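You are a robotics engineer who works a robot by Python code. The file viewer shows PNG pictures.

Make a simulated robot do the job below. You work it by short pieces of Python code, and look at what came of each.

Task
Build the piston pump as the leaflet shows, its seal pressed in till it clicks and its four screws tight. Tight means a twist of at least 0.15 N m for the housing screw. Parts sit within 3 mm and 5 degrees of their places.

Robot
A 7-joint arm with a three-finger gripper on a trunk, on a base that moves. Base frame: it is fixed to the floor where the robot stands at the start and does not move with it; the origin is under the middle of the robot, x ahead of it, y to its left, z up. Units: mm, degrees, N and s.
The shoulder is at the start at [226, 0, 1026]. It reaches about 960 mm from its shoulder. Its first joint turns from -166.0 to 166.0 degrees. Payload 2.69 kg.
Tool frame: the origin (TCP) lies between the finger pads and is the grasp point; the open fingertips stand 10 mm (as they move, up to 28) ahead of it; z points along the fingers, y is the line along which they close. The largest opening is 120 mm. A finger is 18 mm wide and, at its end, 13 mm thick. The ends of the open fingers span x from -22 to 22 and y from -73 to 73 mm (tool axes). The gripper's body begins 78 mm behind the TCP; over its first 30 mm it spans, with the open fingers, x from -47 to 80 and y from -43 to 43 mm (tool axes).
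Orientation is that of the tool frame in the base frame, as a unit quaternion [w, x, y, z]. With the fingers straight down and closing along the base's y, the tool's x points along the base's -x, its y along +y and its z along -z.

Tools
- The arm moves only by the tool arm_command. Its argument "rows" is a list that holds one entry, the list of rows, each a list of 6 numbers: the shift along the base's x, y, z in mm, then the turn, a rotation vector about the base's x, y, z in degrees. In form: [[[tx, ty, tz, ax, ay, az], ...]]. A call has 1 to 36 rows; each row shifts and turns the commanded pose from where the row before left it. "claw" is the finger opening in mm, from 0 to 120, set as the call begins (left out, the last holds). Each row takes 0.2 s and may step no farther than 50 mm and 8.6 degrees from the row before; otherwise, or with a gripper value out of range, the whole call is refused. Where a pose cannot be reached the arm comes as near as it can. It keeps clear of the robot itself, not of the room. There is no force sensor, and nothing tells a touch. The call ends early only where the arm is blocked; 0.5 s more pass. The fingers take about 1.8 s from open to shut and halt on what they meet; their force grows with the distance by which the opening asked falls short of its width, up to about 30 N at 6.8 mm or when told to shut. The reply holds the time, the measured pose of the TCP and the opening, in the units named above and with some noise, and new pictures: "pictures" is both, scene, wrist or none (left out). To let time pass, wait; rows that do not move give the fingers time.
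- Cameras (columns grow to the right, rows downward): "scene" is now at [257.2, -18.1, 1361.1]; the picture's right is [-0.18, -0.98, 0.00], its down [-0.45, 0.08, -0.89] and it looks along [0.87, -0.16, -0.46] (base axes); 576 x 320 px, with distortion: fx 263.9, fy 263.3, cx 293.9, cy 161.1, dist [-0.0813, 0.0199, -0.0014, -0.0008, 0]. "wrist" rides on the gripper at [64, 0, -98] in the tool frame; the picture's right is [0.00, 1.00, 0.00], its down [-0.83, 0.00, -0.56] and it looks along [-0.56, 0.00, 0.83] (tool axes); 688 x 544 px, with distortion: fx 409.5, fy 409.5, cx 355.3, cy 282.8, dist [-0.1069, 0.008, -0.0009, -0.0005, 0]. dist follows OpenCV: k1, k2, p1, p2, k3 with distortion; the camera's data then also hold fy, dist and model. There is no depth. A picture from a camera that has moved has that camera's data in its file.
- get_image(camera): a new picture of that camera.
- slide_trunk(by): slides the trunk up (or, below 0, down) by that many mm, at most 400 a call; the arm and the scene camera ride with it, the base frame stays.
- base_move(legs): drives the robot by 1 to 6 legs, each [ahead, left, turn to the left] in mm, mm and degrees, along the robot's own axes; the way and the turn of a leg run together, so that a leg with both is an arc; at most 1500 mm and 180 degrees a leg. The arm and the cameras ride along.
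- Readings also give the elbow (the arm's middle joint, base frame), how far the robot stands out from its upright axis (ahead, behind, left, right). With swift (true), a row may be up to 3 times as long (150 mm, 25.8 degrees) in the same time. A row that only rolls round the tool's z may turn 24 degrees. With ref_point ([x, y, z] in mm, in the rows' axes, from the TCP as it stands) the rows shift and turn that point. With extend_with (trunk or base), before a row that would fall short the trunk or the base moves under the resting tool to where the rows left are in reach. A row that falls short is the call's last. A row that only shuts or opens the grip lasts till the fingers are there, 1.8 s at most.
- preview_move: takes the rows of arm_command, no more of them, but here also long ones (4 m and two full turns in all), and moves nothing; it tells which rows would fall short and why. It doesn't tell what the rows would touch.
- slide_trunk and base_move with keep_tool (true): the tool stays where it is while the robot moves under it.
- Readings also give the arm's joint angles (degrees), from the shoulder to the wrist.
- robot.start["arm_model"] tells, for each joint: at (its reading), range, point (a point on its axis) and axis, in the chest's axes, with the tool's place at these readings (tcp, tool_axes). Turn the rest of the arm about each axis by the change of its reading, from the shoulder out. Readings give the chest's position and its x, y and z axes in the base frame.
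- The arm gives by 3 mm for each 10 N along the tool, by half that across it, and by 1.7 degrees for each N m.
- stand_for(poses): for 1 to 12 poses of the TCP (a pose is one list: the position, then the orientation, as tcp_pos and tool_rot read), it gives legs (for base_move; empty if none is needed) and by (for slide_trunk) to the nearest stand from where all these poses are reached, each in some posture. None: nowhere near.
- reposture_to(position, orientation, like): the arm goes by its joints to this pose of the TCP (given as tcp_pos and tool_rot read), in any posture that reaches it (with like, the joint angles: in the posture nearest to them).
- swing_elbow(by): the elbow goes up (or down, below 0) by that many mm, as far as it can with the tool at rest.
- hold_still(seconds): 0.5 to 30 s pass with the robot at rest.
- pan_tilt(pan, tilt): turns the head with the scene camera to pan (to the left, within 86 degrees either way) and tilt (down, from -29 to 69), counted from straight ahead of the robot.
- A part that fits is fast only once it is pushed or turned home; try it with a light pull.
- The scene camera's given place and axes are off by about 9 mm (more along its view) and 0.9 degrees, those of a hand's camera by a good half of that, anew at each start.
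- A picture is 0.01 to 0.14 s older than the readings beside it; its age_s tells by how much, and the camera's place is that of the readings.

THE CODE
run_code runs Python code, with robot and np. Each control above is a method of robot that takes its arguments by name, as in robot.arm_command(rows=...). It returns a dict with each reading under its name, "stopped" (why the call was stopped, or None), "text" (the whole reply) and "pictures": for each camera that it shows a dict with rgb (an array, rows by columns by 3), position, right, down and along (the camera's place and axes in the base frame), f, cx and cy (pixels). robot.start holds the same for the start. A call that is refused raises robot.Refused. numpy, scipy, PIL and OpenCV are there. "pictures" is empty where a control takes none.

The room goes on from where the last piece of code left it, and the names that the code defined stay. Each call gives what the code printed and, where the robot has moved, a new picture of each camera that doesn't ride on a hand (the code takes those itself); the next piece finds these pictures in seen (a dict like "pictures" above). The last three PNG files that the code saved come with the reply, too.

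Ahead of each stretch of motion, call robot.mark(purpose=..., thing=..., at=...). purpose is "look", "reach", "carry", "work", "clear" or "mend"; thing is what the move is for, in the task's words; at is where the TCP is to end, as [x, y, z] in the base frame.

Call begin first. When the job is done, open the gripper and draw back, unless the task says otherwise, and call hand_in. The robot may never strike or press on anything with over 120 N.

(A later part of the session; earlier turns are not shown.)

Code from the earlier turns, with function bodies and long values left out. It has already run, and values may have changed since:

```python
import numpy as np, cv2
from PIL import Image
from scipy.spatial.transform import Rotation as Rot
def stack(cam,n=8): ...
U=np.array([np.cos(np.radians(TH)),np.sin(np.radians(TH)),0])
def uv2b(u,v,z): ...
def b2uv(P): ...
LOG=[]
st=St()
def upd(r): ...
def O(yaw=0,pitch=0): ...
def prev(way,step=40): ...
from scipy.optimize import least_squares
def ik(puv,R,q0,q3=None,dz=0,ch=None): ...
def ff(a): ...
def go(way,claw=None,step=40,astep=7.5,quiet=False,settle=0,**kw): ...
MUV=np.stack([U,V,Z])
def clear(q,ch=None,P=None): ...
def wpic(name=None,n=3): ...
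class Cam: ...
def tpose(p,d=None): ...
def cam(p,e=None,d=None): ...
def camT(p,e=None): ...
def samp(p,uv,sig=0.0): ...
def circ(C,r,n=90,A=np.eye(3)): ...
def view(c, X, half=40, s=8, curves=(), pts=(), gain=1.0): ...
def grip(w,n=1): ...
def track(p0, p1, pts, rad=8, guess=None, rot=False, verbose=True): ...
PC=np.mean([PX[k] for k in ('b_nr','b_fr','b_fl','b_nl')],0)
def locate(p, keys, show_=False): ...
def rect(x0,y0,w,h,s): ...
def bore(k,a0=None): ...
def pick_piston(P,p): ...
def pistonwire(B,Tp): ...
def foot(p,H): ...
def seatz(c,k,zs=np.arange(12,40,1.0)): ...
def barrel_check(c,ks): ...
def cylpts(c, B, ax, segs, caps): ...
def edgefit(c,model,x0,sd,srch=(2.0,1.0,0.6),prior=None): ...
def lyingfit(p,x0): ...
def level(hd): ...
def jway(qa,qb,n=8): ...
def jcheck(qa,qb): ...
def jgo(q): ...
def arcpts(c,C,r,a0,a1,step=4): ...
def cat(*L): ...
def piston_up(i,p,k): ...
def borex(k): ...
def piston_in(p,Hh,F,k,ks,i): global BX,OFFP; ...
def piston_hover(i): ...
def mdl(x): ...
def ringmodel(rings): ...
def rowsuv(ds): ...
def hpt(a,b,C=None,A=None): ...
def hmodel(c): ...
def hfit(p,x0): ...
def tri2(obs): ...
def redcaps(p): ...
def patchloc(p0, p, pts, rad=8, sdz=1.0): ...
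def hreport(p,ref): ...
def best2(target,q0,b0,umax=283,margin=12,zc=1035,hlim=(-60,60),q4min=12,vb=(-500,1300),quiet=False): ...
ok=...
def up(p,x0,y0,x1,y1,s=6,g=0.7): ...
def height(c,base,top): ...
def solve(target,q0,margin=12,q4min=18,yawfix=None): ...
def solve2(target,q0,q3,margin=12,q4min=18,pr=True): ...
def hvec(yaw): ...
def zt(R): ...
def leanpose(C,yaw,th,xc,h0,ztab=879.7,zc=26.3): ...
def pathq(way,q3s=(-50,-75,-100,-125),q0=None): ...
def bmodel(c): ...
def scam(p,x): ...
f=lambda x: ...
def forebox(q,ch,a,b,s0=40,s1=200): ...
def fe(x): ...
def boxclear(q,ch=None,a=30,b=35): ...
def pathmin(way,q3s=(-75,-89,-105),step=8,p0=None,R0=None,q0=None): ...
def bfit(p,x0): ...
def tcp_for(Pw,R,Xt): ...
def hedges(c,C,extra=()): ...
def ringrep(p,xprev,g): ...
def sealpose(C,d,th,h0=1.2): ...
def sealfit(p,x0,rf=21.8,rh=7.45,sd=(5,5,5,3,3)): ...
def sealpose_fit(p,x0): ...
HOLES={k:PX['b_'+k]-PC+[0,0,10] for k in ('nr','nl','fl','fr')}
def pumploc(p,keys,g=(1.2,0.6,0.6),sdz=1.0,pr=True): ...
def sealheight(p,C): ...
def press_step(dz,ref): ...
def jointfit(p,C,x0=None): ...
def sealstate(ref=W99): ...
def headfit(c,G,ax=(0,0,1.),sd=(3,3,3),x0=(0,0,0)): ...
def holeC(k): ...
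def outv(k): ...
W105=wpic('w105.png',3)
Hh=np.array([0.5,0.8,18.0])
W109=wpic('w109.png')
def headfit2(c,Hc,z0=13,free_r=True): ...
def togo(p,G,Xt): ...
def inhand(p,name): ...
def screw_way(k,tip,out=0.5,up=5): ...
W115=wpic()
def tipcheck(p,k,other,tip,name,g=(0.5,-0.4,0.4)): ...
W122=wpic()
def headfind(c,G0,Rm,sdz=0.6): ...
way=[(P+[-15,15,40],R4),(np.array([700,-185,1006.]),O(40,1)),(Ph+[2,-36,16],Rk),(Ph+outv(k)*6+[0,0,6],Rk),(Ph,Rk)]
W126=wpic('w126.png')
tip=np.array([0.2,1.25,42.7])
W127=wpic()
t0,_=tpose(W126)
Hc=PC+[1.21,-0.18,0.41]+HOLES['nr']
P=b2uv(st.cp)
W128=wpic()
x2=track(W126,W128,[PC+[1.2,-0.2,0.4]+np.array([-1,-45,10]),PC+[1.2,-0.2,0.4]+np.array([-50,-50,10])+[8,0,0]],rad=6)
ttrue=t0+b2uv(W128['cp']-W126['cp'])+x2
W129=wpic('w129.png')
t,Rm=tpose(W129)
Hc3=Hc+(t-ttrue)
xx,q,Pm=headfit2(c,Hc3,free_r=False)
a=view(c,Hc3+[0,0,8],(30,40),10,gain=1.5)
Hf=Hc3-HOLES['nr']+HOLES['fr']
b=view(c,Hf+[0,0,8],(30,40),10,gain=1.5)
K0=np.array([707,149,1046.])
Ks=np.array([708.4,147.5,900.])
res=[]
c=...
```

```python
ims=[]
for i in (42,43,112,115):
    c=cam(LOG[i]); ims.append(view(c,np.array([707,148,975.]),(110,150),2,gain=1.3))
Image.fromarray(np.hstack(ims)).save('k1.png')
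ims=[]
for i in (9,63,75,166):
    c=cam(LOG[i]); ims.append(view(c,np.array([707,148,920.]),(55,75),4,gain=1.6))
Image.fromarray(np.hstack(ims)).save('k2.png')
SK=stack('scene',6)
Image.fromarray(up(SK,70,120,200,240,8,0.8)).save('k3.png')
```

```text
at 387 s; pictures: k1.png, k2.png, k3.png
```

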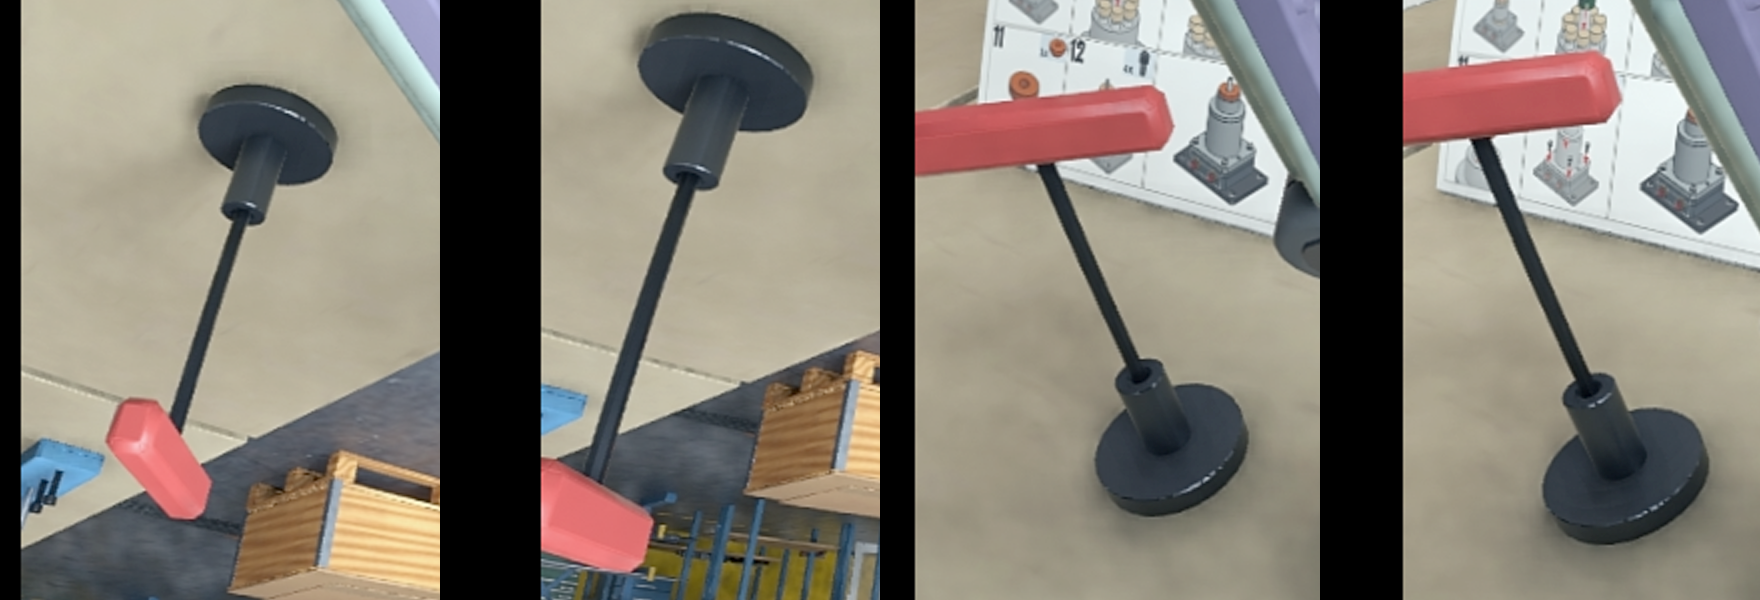

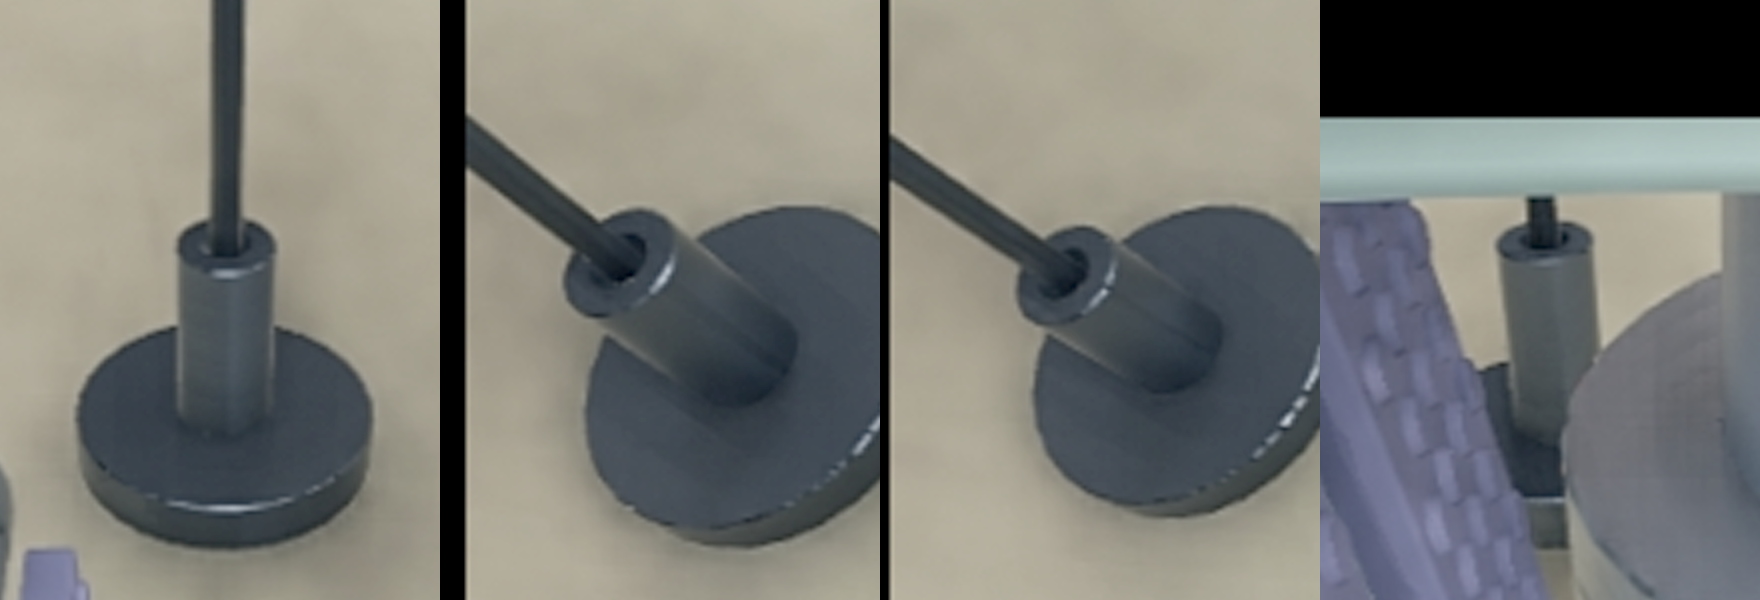

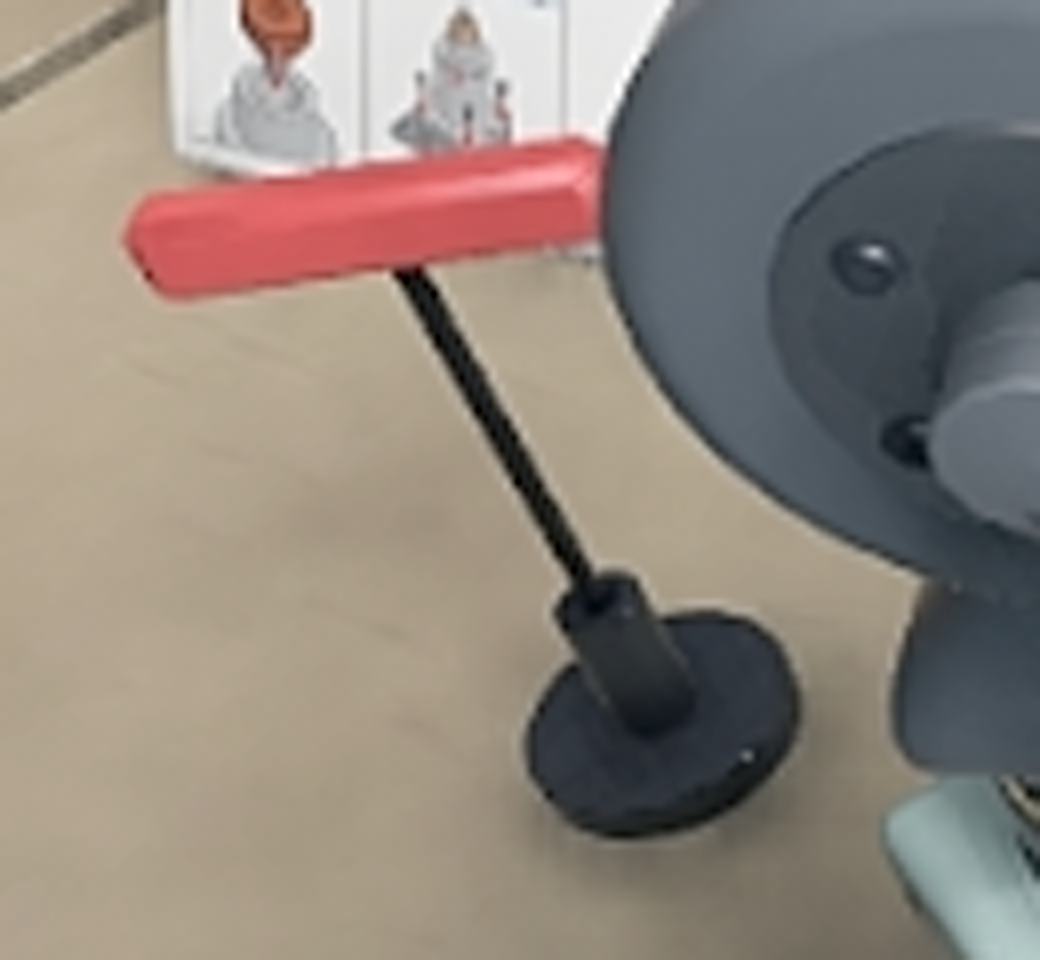

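```python
ims=[]
for i in (42,44):
    c=cam(LOG[i]); ims.append(view(c,K0,(50,55),8,gain=1.0)[::-1,::-1]); print(c.t)
def contrast(im):
    f=im.astype(np.float32); m=(f[...,0]>1.3*f[...,1]); g=f.mean(2); lo,hi=np.percentile(g[m],[2,98]); o=np.clip((g-lo)/(hi-lo),0,1)*255; return np.where(m[...,None],o[...,None],im*0.5).astype(np.uint8)
Image.fromarray(np.hstack([contrast(x) for x in ims])).save('k4.png')
c=cam(LOG[112]); print(c.t); a=view(c,K0,(90,40),8); c=cam(LOG[116]); b=view(c,K0,(90,40),8)
Image.fromarray(np.vstack([contrast(a),contrast(b)])).save('k5.png')
```

```text
[ 804.8  -192.32 1144.98]
[ 780.02 -152.81 1061.06]
[ 577.76 -103.21 1177.24]
at 387 s; pictures: k4.png, k5.png
```

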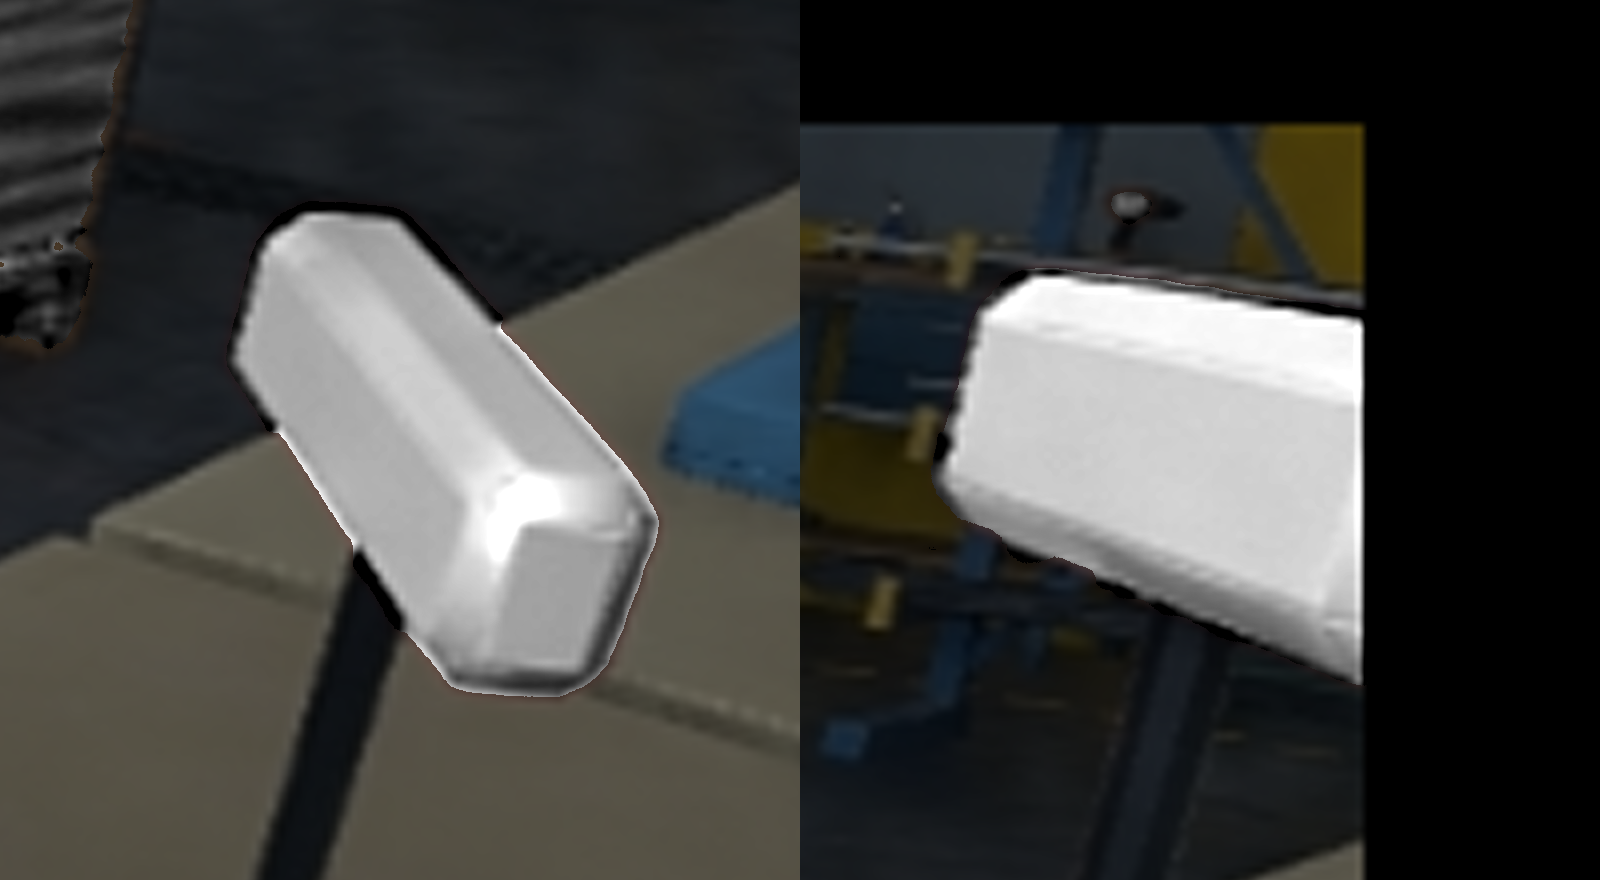

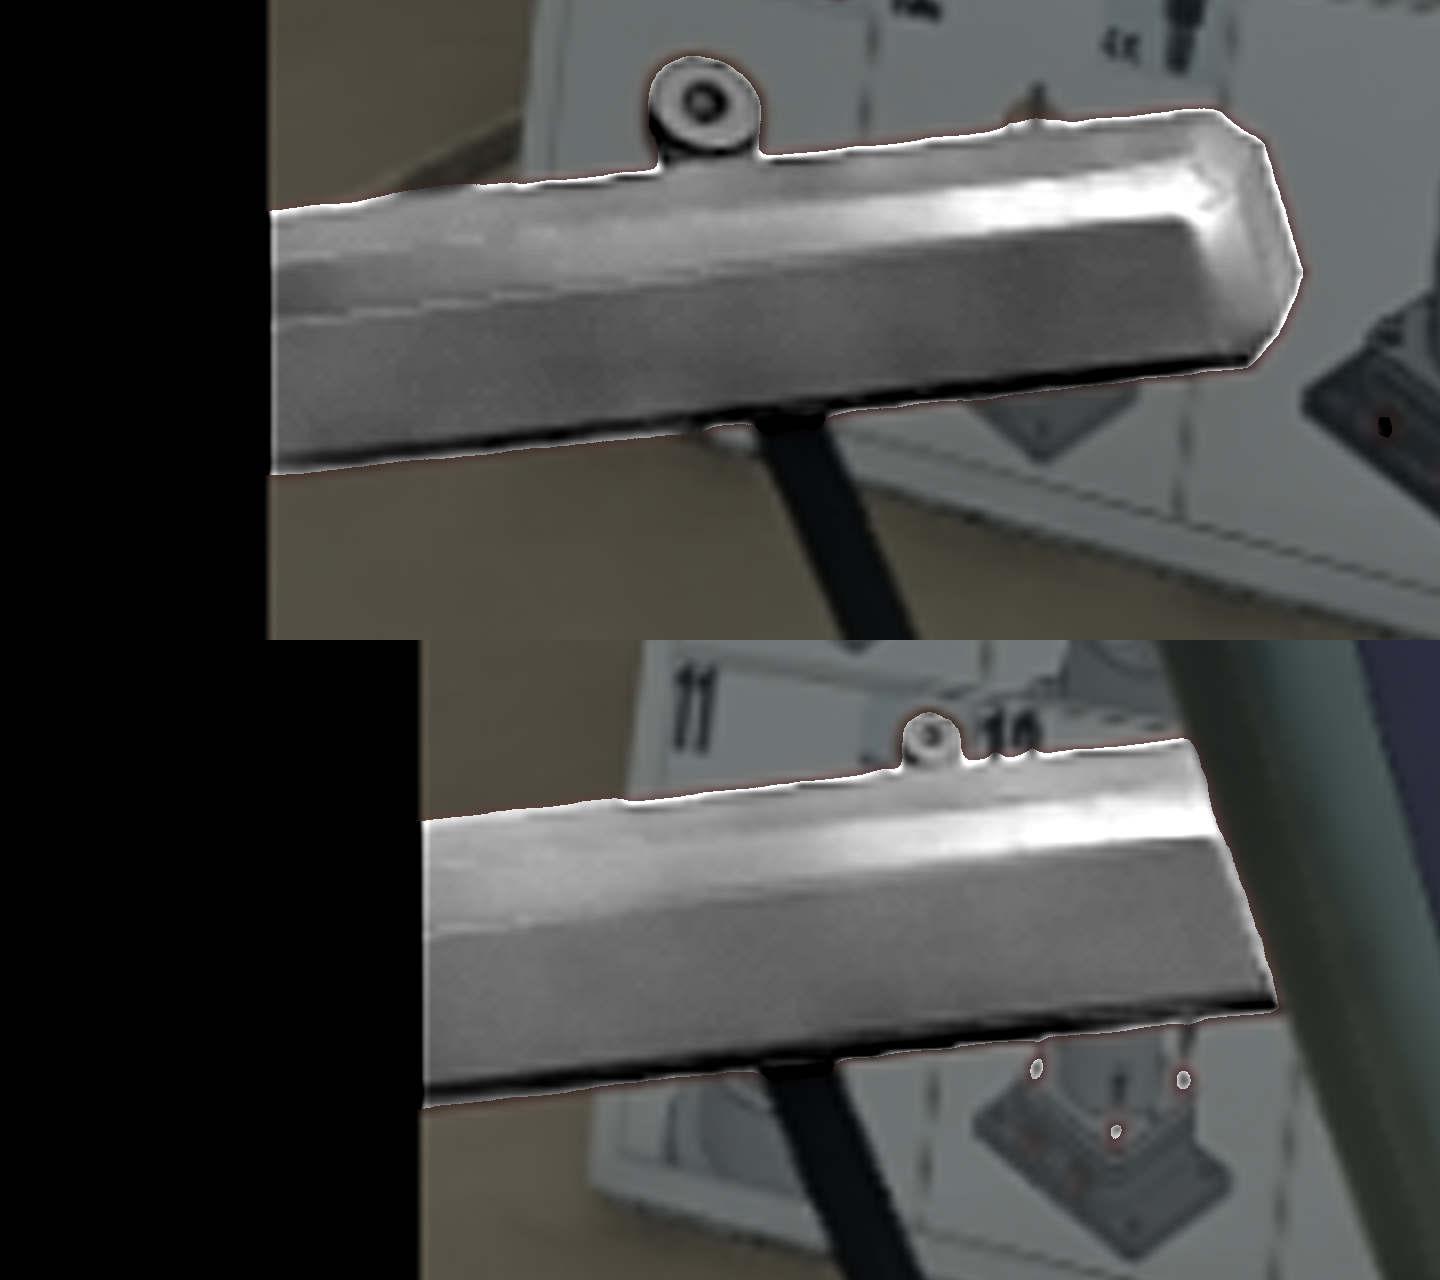

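```python
from scipy.spatial import ConvexHull
def hverts(L,W,H,ch):
    V=[]
    for sx in (1,-1):
        for sy in (1,-1):
            for sz in (1,-1):
                V+= [[sx*L/2,sy*(W/2-ch),sz*(H/2-ch)],[sx*(L/2-ch),sy*W/2,sz*(H/2-ch)],[sx*(L/2-ch),sy*(W/2-ch),sz*H/2]]
    return np.array(V)
def redcontour(p,c,X,maxr=130):
    f=p['rgb'].astype(np.float32); s=(f[...,0]-0.5*(f[...,1]+f[...,2]))/(f.sum(2)/3+20)
    S=4; big=cv2.resize(s,None,fx=S,fy=S,interpolation=cv2.INTER_CUBIC)
    uv=c.proj(X); ref=np.median(s[int(uv[1])-3:int(uv[1])+4,max(int(uv[0])-3,0):int(uv[0])+4]); m=(big>0.55*ref).astype(np.uint8)
    n,lab=cv2.connectedComponents(m); m=(lab==lab[int(uv[1]*S),int(uv[0]*S)]).astype(np.uint8)
    cs,_=cv2.findContours(m,cv2.RETR_EXTERNAL,cv2.CHAIN_APPROX_NONE); q=(max(cs,key=len)[::4,0]+0.5)/S-0.5
    h,w=s.shape; return q[(q[:,0]>2)&(q[:,0]<w-3)&(q[:,1]>2)&(q[:,1]<h-3)]
def hulld(uvV,q):
    E=ConvexHull(uvV).equations; return (q@E[:,:2].T+E[:,2]).max(1)
def keyR(x): return Rot.from_rotvec(np.radians([x[8],x[9],0])).as_matrix()@Rot.from_euler('z',x[3],degrees=True).as_matrix()
obs=[(cam(LOG[i]),redcontour(LOG[i],cam(LOG[i]),K0)) for i in (42,44,112,114,115)]
def f(x):
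    V=x[:3]+hverts(*x[4:8])@keyR(x).T
    return np.concatenate([hulld(c.proj(V),q)+0 for c,q in obs]+[x[8:10]/0.3])
x0=np.array([707,149,1046,125,95,18,22,4,0,0.])
s=least_squares(f,x0,loss='soft_l1',f_scale=0.7); s=least_squares(f,s.x,loss='cauchy',f_scale=0.5); KX=s.x; print(KX,np.median(np.abs(s.fun)))
V=KX[:3]+hverts(*KX[4:8])@keyR(KX).T
Image.fromarray(np.hstack([view(c,K0,(75,60),4,pts=list(V)) for c,q in obs[:3]])).save('k6.png')
```

```text
[ 709.01  149.15 1047.82  123.     89.66   14.81   18.98    3.01    0.12    0.04] 0.356216872178436
at 387 s; pictures: k6.png
```

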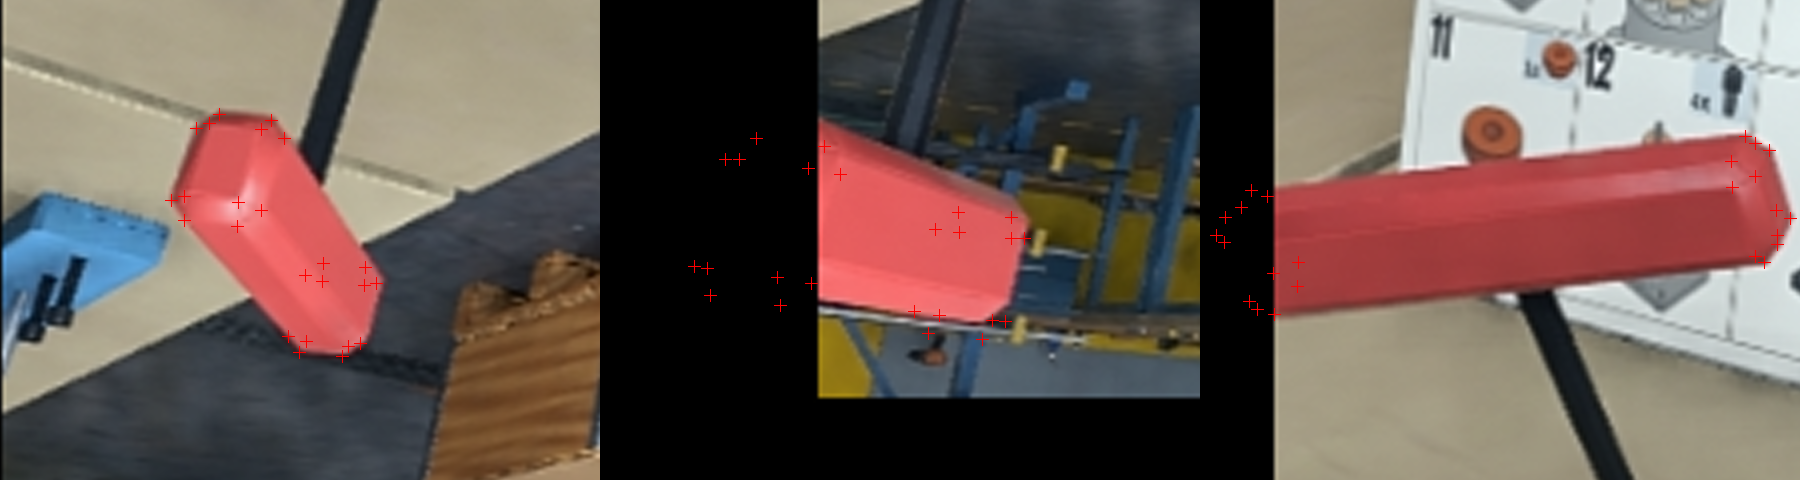

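```python
import matplotlib
ok=True
try:
    matplotlib.use('Agg'); import matplotlib.pyplot as plt
except Exception as e: ok=False
print(ok)
```

```text
Traceback (most recent call last):
  File "code235", line 1, in <module>
    import matplotlib
ModuleNotFoundError: No module named 'matplotlib'
at 387 s; pictures: none, as the robot has not moved
```

```python
def shaftstrip(c,B,T,w=7):
    ax=(T-B)/np.linalg.norm(T-B); v=c.t-(B+T)/2; v-=ax*(v@ax); v/=np.linalg.norm(v); n=np.cross(ax,v)
    s=np.linspace(0,1,120); o=np.arange(-w,w+.01,0.05)
    X=B+s[:,None,None]*(T-B)+o[None,:,None]*n
    uv=c.proj(X); I=samp(c.p,uv,0.01).mean(-1); ok=(uv[...,0].min(1)>1)&(uv[...,0].max(1)<686)&(uv[...,1].min(1)>1)&(uv[...,1].max(1)<542)
    I=I[ok]; prof=[];ws=[]
    for row in I:
        bg=min(row[:20].mean(),row[-20:].mean()); fg=np.percentile(row,15)
        if bg-fg<40 or abs(row[:20].mean()-row[-20:].mean())>40: continue
        m=np.where(row<(bg+fg)/2)[0]; cen=(m[0]+m[-1])/2; ws.append((m[-1]-m[0])*0.05); prof.append(np.interp(np.arange(-100,101)+cen,np.arange(len(row)),row))
    return np.array(prof),np.array(ws),np.degrees(np.arctan2(v[1],v[0]))
rows_=[]
for i in (9,14,30,42,43,44,75,84,97,112,114,116):
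    c=cam(LOG[i]); pr,ws,az=shaftstrip(c,np.array([708.6,148,936.]),np.array([709,149,1025.]))
    if len(pr)<5: continue
    m=pr.mean(0); lo=m[50:150].min(); hi=m[55:145].max()
    print(i,len(pr),'az rel handle %.1f'%((az+57+30)%60-30),'width %.2f'%np.median(ws), np.round(m[40:161:8]).astype(int))
    rows_.append(np.tile(np.clip((m-lo+3)/(hi-lo+8),0,1)*255,(14,1)))
Image.fromarray(np.vstack(rows_).astype(np.uint8)).resize((804,56*len(rows_)),0).save('k7.png')
cT=camT(W105)
print('pad top',cT.on(ff((622,480)),22,ax=0),'pad tip',cT.on(ff((655,750)),22,ax=0),'single top',cT.on(ff((775,505)),9,ax=0),'single tip',cT.on(ff((737,672)),9,ax=0),'near top',cT.on(ff((622,603)),22,ax=0))
```

```text
9 67 az rel handle 16.3 width 5.80 [81 53 36 29 28 26 24 24 25 25 25 23 22 31 51 82]
14 80 az rel handle 20.3 width 5.95 [79 49 34 29 28 27 27 28 29 30 29 26 26 34 51 80]
30 32 az rel handle 16.5 width 5.80 [88 48 32 33 35 34 30 26 24 24 24 23 21 26 50 86]
42 119 az rel handle -17.5 width 6.00 [87 55 36 29 30 32 33 33 33 33 33 32 31 35 52 87]
43 107 az rel handle -20.0 width 6.25 [75 41 29 29 32 34 35 35 35 34 33 33 34 33 41 75]
44 93 az rel handle -19.8 width 6.20 [81 45 31 30 33 35 35 36 36 36 34 35 35 34 42 79]
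75 43 az rel handle 2.1 width 5.60 [77 45 27 26 28 28 26 24 24 27 28 27 25 25 42 81]
84 43 az rel handle 2.0 width 5.60 [85 48 28 27 29 29 27 25 27 30 31 31 28 27 46 88]
97 110 az rel handle 2.0 width 5.60 [82 48 29 27 30 30 27 26 28 31 32 31 28 29 48 83]
112 117 az rel handle -0.5 width 5.55 [98 55 27 20 22 24 24 24 25 27 28 26 24 29 55 98]
114 103 az rel handle 0.1 width 5.55 [100  53  25  20  23  24  23  23  24  26  26  25  22  27  54  99]
116 102 az rel handle 0.0 width 5.55 [108  58  27  22  24  25  25  25  27  29  29  28  25  30  59 108]
pad top [ 22.     7.64 -42.08] pad tip [22.    6.45 28.21] single top [  9.    -8.11 -19.83] single tip [ 9.   -6.73 27.84] near top [ 22.     8.84 -20.4 ]
at 387 s; pictures: k7.png
```

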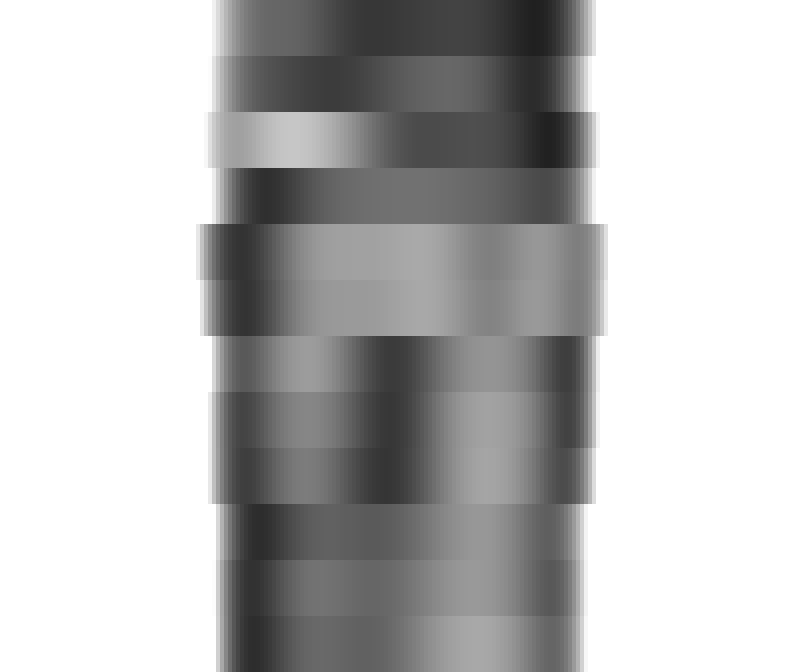

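```python
def topview(c,G,half=8,s=30,gain=2.0):
    g=(np.arange(2*half*s)+.5)/s-half; U_,V_=np.meshgrid(-g,-g,indexing='ij')   # up = +u, left = +v
    X=G+np.stack([U_,V_,0*U_],-1); uv=c.proj(X); im=cv2.remap(c.p['rgb'],uv[...,0].astype(np.float32),uv[...,1].astype(np.float32),cv2.INTER_CUBIC).astype(np.float32)
    cen=im[half*s-4*s:half*s+4*s,half*s-4*s:half*s+4*s]; hi=np.percentile(cen,97)*1.2
    return (255*np.clip(im/hi,0,1)**0.8).astype(np.uint8)
GS={}
ims=[]
for k,p,oth in (('fr',W109,'fl'),('fl',W115,'nl'),('nl',W122,'nr'),('nr',W129,None)):
    c=cam(p)
    if oth: x=pumploc(p,[oth],g=(0.8,-0.3,0.3),sdz=0.3,pr=False); Hc=PC+x[:3]+HOLES[k]
    else: Hc=Hc3
    xx,q,Pm=headfit2(c,Hc,free_r=False); G=Hc+xx[:3]; GS[k]=(c,G); print(k,G)
    im=topview(c,G-[0,0,0.7]).copy()
    for a in range(0,360,10):
        e=np.array([-np.sin(np.radians(a)),-np.cos(np.radians(a))]); p0=240+e*30*4.4; p1=240+e*30*(5.2 if a%30==0 else 4.7)
        cv2.line(im,tuple(p0.astype(int).tolist()),tuple(p1.astype(int).tolist()),(255,255,0),1)
        if a%30==0: cv2.putText(im,str(a),tuple((240+e*30*6-[14,-5]).astype(int).tolist()),0,0.5,(255,0,0),1)
    ims.append(im)
Image.fromarray(np.hstack(ims)).save('k8.png')
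```

```text
fr [ 712.19 -110.94  944.64]
fl [714.13 -28.68 944.69]
nl [632.29 -26.73 943.92]
nr [ 629.32 -109.61  944.66]
at 387 s; pictures: k8.png
```

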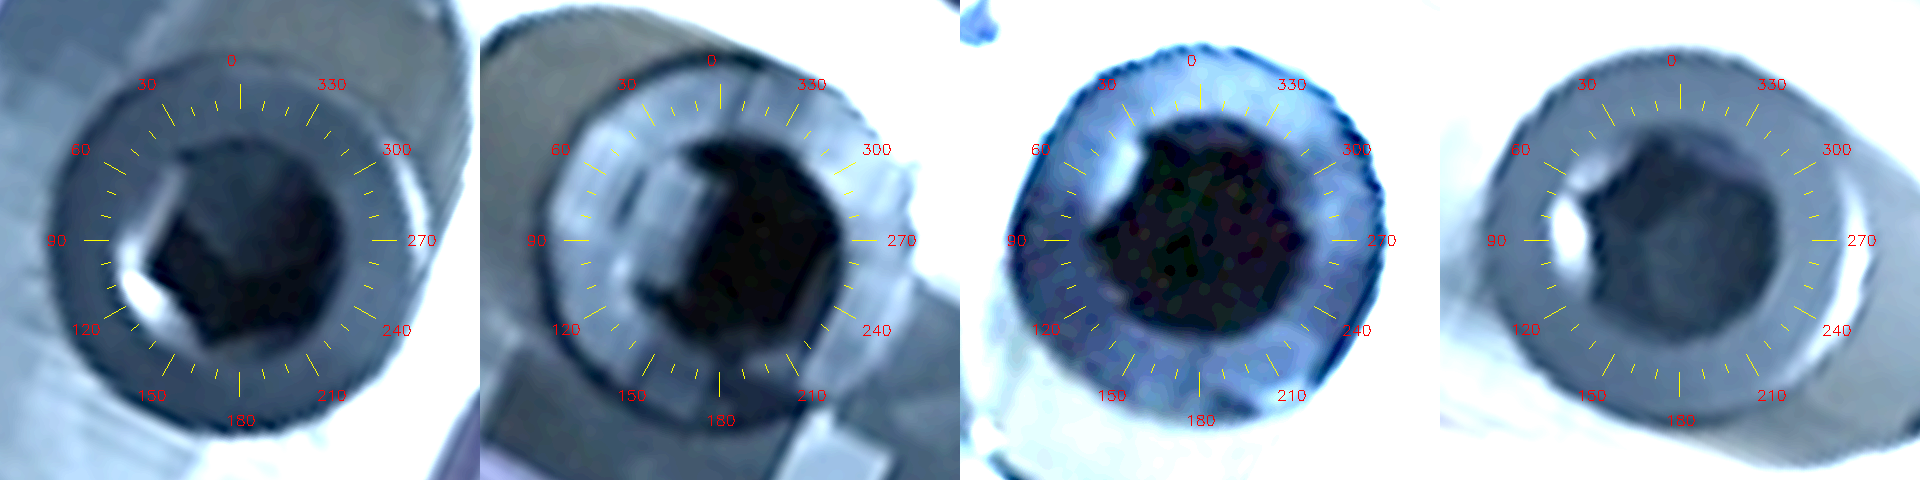

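```python
SOCK={'fr':39.0,'fl':33.4,'nl':29.5,'nr':5.5}
RK=O(-57,0); E=18.0
PK=tcp_for(KX[:3],RK,[-E,0.3,2.0]); print(PK)
PKh=PK-hvec(-57)*25+[0,0,52]
P=b2uv(st.cp)
way=[(P+[0,0,14]+outv('nr')*2,st.cR),(P+[-12,-8,105],st.cR),(np.array([632,-30,1118.]),O(22,0)),(PKh+[-5,-20,12],O(-50,0)),(PKh,RK)]
prev(way+[(PK,RK)]); print(PKh)
for kk in ('nl','fr','nr','fl'):
    q,e,el=ik(holeC(kk)+[0,0,170],O(0,0),[30,110,-55,120,-50,100,-60],-55); print(kk,q,round(e,1),el)
```

```text
[ 698.95  164.08 1049.82]
Traceback (most recent call last):
  File "code238", line 5, in <module>
    P=b2uv(st.cp)
  File "code6", line 5, in b2uv
    def b2uv(P): P=np.array(P,float); return np.array([P@U,P@V,P[2]])
                                                           ~^~
ValueError: matmul: Input operand 1 has a mismatch in its core dimension 0, with gufunc signature (n?,k),(k,m?)->(n?,m?) (size 24 is different from 3)
at 387 s; pictures: none, as the robot has not moved
```

```python
V=MUV[1].copy(); print(U,V,MUV)
import types,dis
mine={'way','k','P','r','c','t','Rm','x','Hc','tip','a','b','d','Hf','G','q','Pm','dd','K0','Ks','res','ims','SK','obs','f','x0','s','KX','V','rows_','GS','E','RK','PK','SOCK','R2','R3','R4','G2','G3','G4','P2','P3','P4','Hh','cT','xx','Gt','Gh','i','p','o','v','z','uv','ang','m','lo','hi','pr','ws','az','im','e','p0','p1','oth','Rn','Pn','el','nm','g','X','ok','ttrue','t0','x2','pts','T_','t_'}
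def gl(code):
    o={i.argval for i in dis.get_instructions(code) if i.opname=='LOAD_GLOBAL'}
    for cc in code.co_consts:
        if isinstance(cc,types.CodeType): o|=gl(cc)
    return o
for n,fn in list(globals().items()):
    if isinstance(fn,types.FunctionType) and fn.__code__.co_filename.startswith('code'):
        u=gl(fn.__code__)&mine
        if u: print(n,u)
for n,fn in Cam.__dict__.items():
    if isinstance(fn,types.FunctionType): print(n,gl(fn.__code__)&mine)
```

```text
[0.98 0.18 0.  ] [-0.18  0.98  0.  ] [[ 0.98  0.18  0.  ]
 [-0.18  0.98  0.  ]
 [ 0.    0.    1.  ]]
uv2b {'V'}
b2uv {'V'}
ortho {'V'}
rect {'c'}
inhand {'Hh'}
mdl {'c'}
f {'obs'}
fe {'x0'}
__init__ set()
proj set()
ray set()
on set()
at 387 s; pictures: none, as the robot has not moved
```

```python
EOFF=18.0
PK=tcp_for(KX[:3],RK,[-EOFF,0.3,2.0]); print(PK)
PKh=PK-hvec(-57)*25+[0,0,52]
P=b2uv(st.cp); print(P)
way=[(P+[0,0,14]+outv('nr')*2,st.cR),(P+[-12,-8,105],st.cR),(np.array([632,-30,1118.]),O(22,0)),(PKh+[-5,-20,12],O(-50,0)),(PKh,RK)]
prev(way+[(PK,RK)]); print(PKh)
for kk in ('nl','fr','nr','fl'):
    q,e,el=ik(holeC(kk)+[0,0,170],O(0,0),[30,110,-55,120,-50,100,-60],-55); print(kk,q,round(e,1),el)
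q,e,el=ik(PK+[0,0,65],RK,[0,110,-55,120,-50,100,0],-55); print(q,e,el,clear(q))
```

```text
[ 698.95  164.08 1049.82]
[ 631.75 -111.24  967.93]
22 every row is in reach
[ 685.34  185.05 1101.82]
nl [ 21.23 124.   -45.36 116.66 -37.35 105.9  -62.78] 2.3 [ 769.07 -335.45 1212.8 ]
fr [ 47.53 124.   -44.55 117.33 -36.67 105.83 -88.05] 2.5 [ 704.39 -448.47 1213.1 ]
nr [ 42.42 123.37 -35.54 123.65 -29.21 105.67 -72.58] 5.1 [ 718.3  -432.53 1212.92]
fl [ 27.58 124.   -51.83 110.55 -42.69 106.55 -78.02] 0.7 [ 761.14 -363.67 1210.32]
[-14.82 118.59 -63.91  83.5  -61.58 115.   -11.63] 3.6778597740837062 [ 786.07 -146.29 1176.81] [ 81.18 107.89 127.82 165.57 237.82 102.55 116.14]
at 387 s; pictures: scene
```

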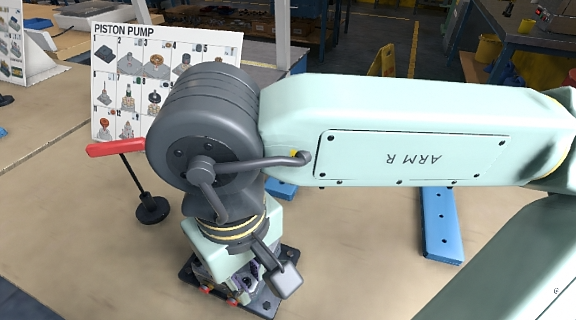

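```python
robot.mark(purpose='clear',thing='housing screw',at=list(map(float,st.cp+[0,0,44])))
pb=st.p.copy(); r=robot.slide_trunk(by=44); upd(r); st.cp=st.cp+np.array([0,0,44.]); print(st.p-pb,r['stopped'],r['trunk travel left (down, up)'],b2uv(st.p-st.cp))
P=b2uv(st.cp)
way=[(P+[-12,-8,62],st.cR),(np.array([632,-30,1118.]),O(22,0)),(PKh+[-5,-20,12],O(-50,0)),(PKh,RK)]
prev(way+[(PK,RK)])
robot.mark(purpose='reach',thing='hex key',at=list(map(float,uv2b(*PK))))
r=go(way,claw=36,settle=2)
W130=wpic('w130.png')
```

```text
[ 0.1 -0.6 45.2] None [-612.0, 1.0] [-1.97 -0.48  0.07]
21 every row is in reach
t 392.8 tcp uv [ 683.51  184.34 1101.3 ] yaw-TH,pitch,roll [-57.07   0.15  -0.06] w 35.9 q [-15.6, 118.8, -72.1, 88.0, -60.4, 106.9, -10.7] elbow [ 785. -141. 1218.] trunk [-612.0, 1.0] stopped None
   err to cmd [-1.83 -0.7  -0.52] [-0.15 -0.06 -0.07]
at 393 s; pictures: scene, w130.png
```

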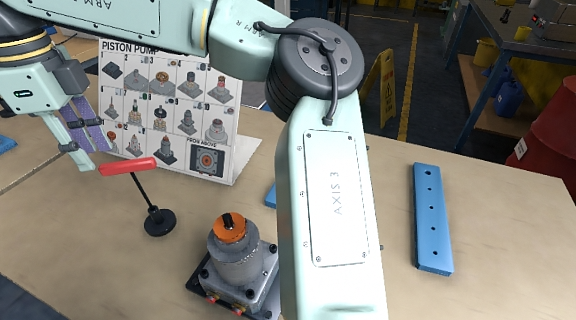

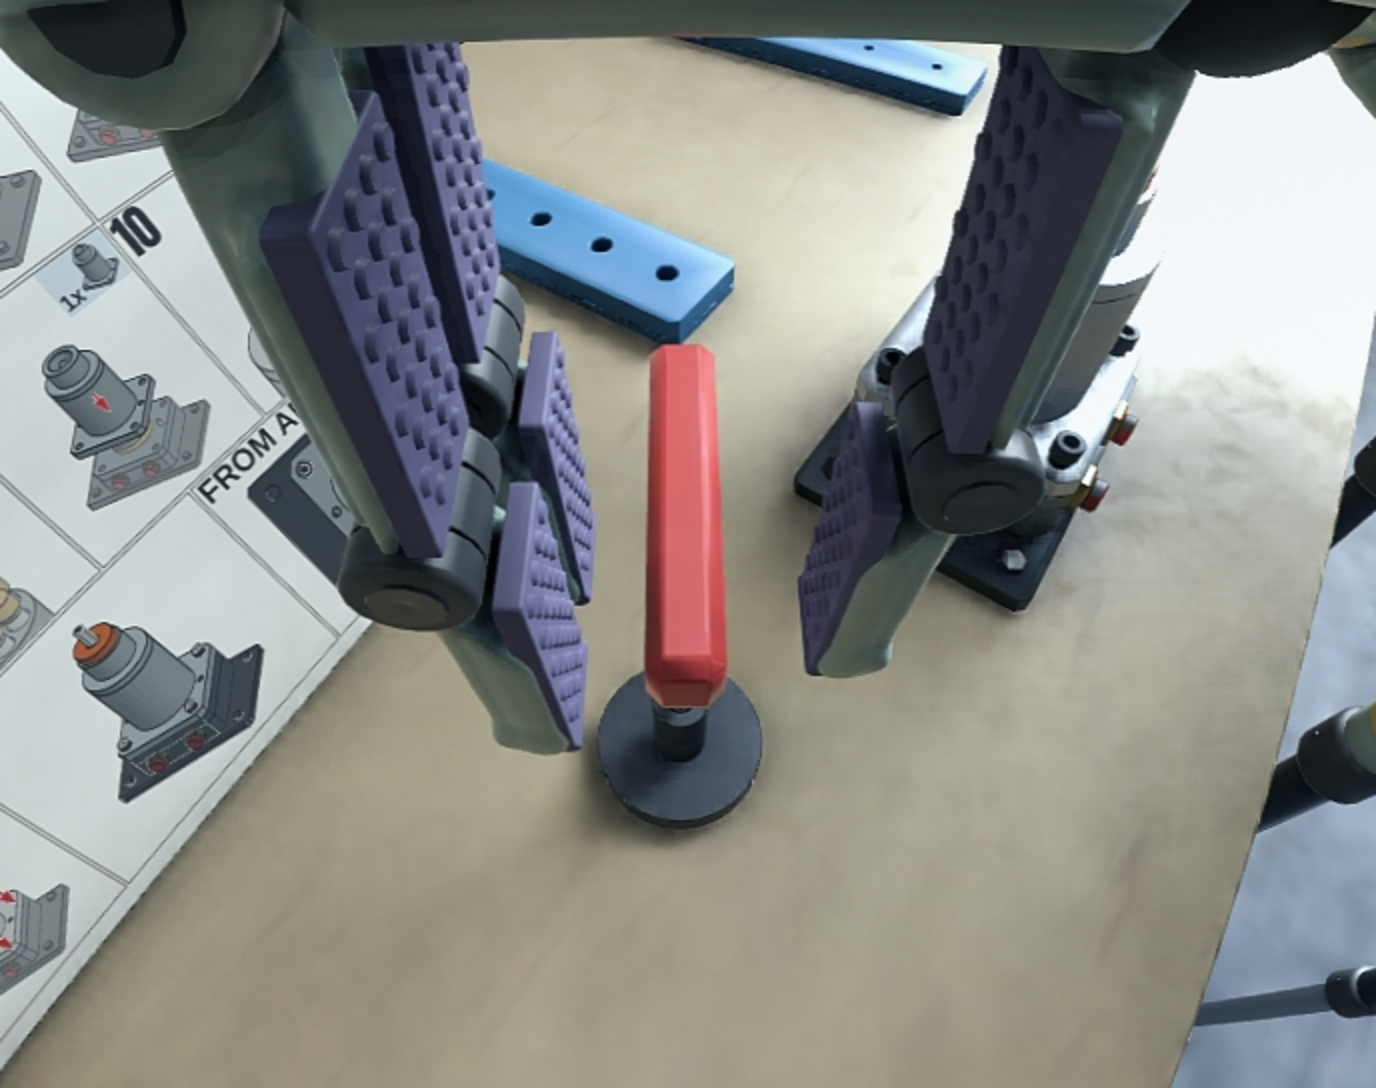

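```python
c=cam(W130); t,Rm=tpose(W130)
qc=redcontour(W130,c,KX[:3])
def hfit(c,qc,x0,sd):
    x0=np.array(x0,float); sd=np.array(sd,float)
    def ff_(x):
        Vt=x[:3]+hverts(*x[4:8])@keyR(x).T
        return np.r_[hulld(c.proj(Vt),qc)/np.sqrt(len(qc)/60),(x-x0)/sd*0.3]
    s_=least_squares(ff_,x0,loss='soft_l1',f_scale=0.3); return s_.x,np.median(np.abs(s_.fun[:-10]))*np.sqrt(len(qc)/60)
x0_=KX.copy(); x0_[4]=90
KX2,q=hfit(c,qc,x0_,[3,3,1,2,0.3,1,1,0.7,0.7,0.7]); print(KX2,q, 'in tool',Rm.T@(KX2[:3]-t))
Vt=KX2[:3]+hverts(*KX2[4:8])@keyR(KX2).T
def standm(x):
    B=np.array([x[0],x[1],879.7+x[4]]); return cylpts(c,B,np.array([0,0,1.]),[],[(x[3],x[2],-1),(0.3,x[2],1)])
xs,q=edgefit(c,standm,[708.4,147.5,30,10,0],[3,3,3,2,0.5],srch=(3,2,1,0.7)); print('stand',xs,q)
Image.fromarray(view(c,np.array([708,150,990.]),(60,135),4,gain=1.5,pts=list(Vt),curves=[standm(xs)[0]])).save('k9.png')
Image.fromarray(view(c,np.array([708,148,910.]),(50,50),10,gain=2)).save('k10.png')
```

```text
[ 708.44  149.84 1047.9   123.49   89.99   15.56   20.32    3.98    1.55   -0.12] 0.17889364914026376 in tool [-42.31   1.79  53.54]
stand [710.94 146.37  32.85  -0.72   0.02] 0.12935458302302555
at 393 s; pictures: k9.png, k10.png
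```

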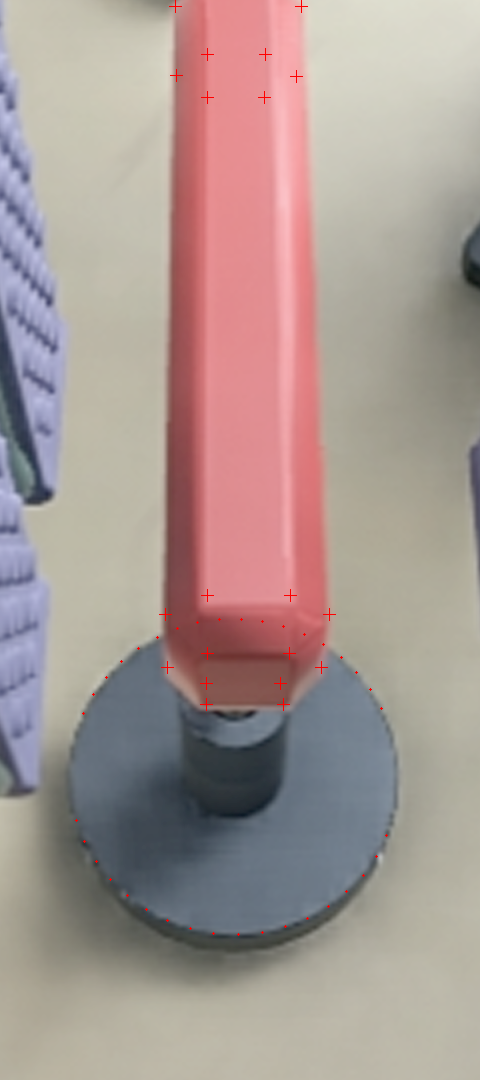

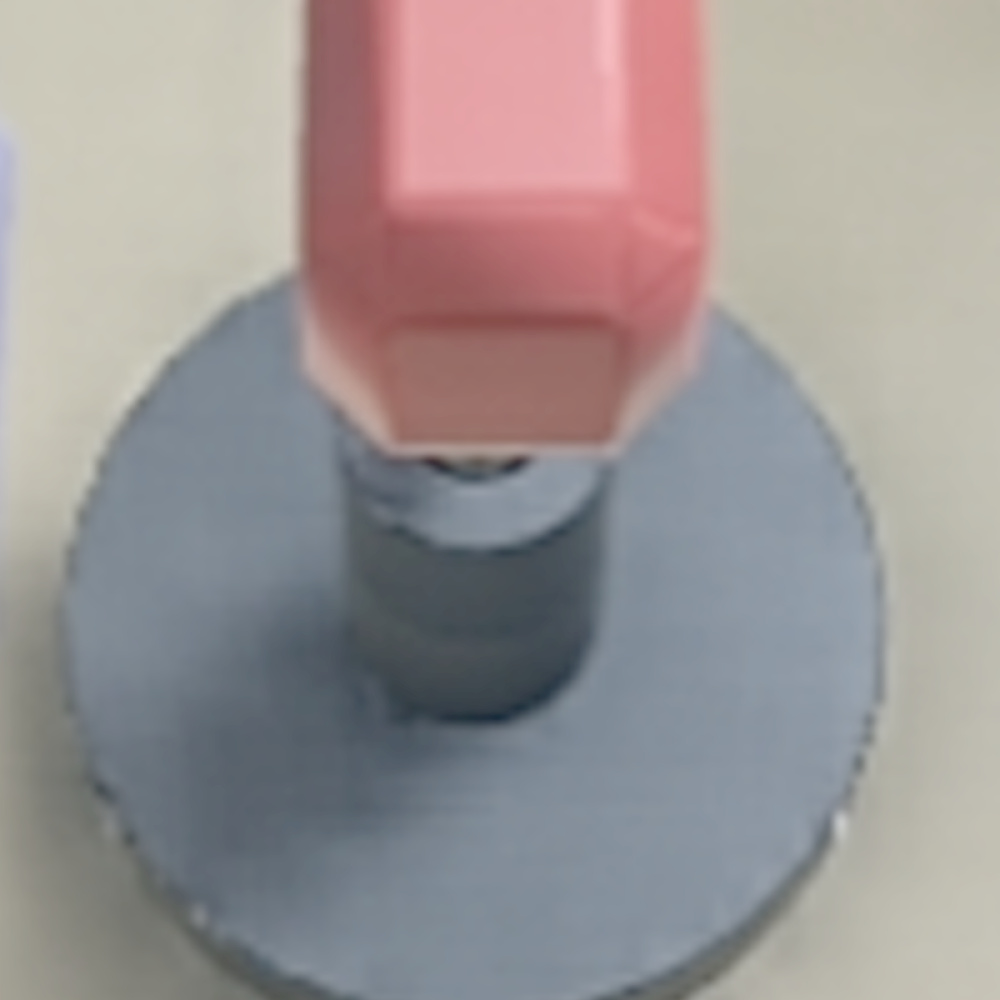

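```python
def standm(x):
    B=np.array([x[0],x[1],879.7+x[4]]); ax=np.array([0,0,1.])
    P1,N1=cylpts(c,B,ax,[],[(x[3]-0.3,x[2],-1)]); ok_=np.abs((P1-B)@Rm[:,1])>16
    P2,N2=cylpts(c,B,ax,[],[(0.3,x[2],1)])
    P3,N3=cylpts(c,B,ax,[(x[3]+2,x[6]-3,x[5])],[(x[3],x[5],1),(x[6],x[5],1)]); ok3=np.ones(len(P3),bool)
    P4,N4=cylpts(c,B,ax,[],[(x[3],x[2]-0.5,1)])
    return np.r_[P1[[0,1,2,3,-4,-3,-2,-1]],P2,P4],np.r_[N1[[0,1,2,3,-4,-3,-2,-1]],N2,N4]
xs,q=edgefit(c,standm,[709.2,148.5,32,10,0,10,50],[3,3,1,1,0.5,1,1],srch=(1.5,1,0.7,0.5)); print('stand',xs,q)
B=np.array([xs[0],xs[1],879.7+xs[4]])
a=view(c,np.array([708,148,905.]),(50,55),8,gain=2,curves=[standm(xs)[0],circ(B+[0,0,xs[3]],10),circ(B+[0,0,50],10),circ(B+[0,0,50],4.5)])
# handle corners
x0v,y0v,sv=None,None,None
_=view(c,np.array([708,148,910.]),(50,50),10); x0v,y0v,sv=view.last
px=lambda a_:np.array([x0v,y0v])-(np.array(a_)+.5)/sv
pts2=np.array([px((390,199)),px((630,195)),px((388,324)),px((631,319)),px((396,447)),px((616,445)),ff((662,346)),ff((700,346))])
def hm(x):
    L,W,H,ch=x[4:8]; w=W/2-ch
    X=np.array([[L/2-ch,-w,H/2],[L/2-ch,w,H/2],[L/2,-w,H/2-ch],[L/2,w,H/2-ch],[L/2,-w,-H/2+ch],[L/2,w,-H/2+ch],[-L/2+ch,-w,H/2],[-L/2+ch,w,H/2]])
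    return x[:3]+X@keyR(x).T
x0_=np.array([708.4,149.8,1047.9,123.3,90,16,20,3.6,0,0]); sd_=np.array([3,3,1,2,0.2,0.5,0.5,0.5,1,1])
def ff_(x):
    Vt=x[:3]+hverts(*x[4:8])@keyR(x).T
    return np.r_[(c.proj(hm(x))-pts2).ravel()*0.6,(hulld(c.proj(Vt),qc)+x[10])/np.sqrt(len(qc)/60),(x[:10]-x0_)/sd_*0.3,x[10]]
s_=least_squares(ff_,np.r_[x0_,0],loss='soft_l1',f_scale=0.3); KX2=s_.x[:10]; print(s_.x,s_.fun[:16].round(2),'in tool',Rm.T@(KX2[:3]-t),'stand in tool',Rm.T@(B+[0,0,10]-t))
Vt=KX2[:3]+hverts(*KX2[4:8])@keyR(KX2).T
b=view(c,KX2[:3],(40,110),4,gain=1.2,pts=list(Vt))
Image.fromarray(np.hstack([a,b])).save('k11.png')
```

```text
stand [708.73 149.9   31.78  10.88  -0.01  10.    50.  ] 0.06219642606416202
[ 708.57  149.55 1047.16  123.52   89.96   16.1    19.83    3.67    0.47   -0.28    0.55] [-0.23  0.41  0.1   0.18 -0.36  0.08  0.26 -0.21  0.04  0.12  0.17  0.01 -0.61  0.83  0.03  0.84] in tool [-42.63   1.74  54.28] stand in tool [-42.17   2.14 211.75]
at 393 s; pictures: k11.png
```

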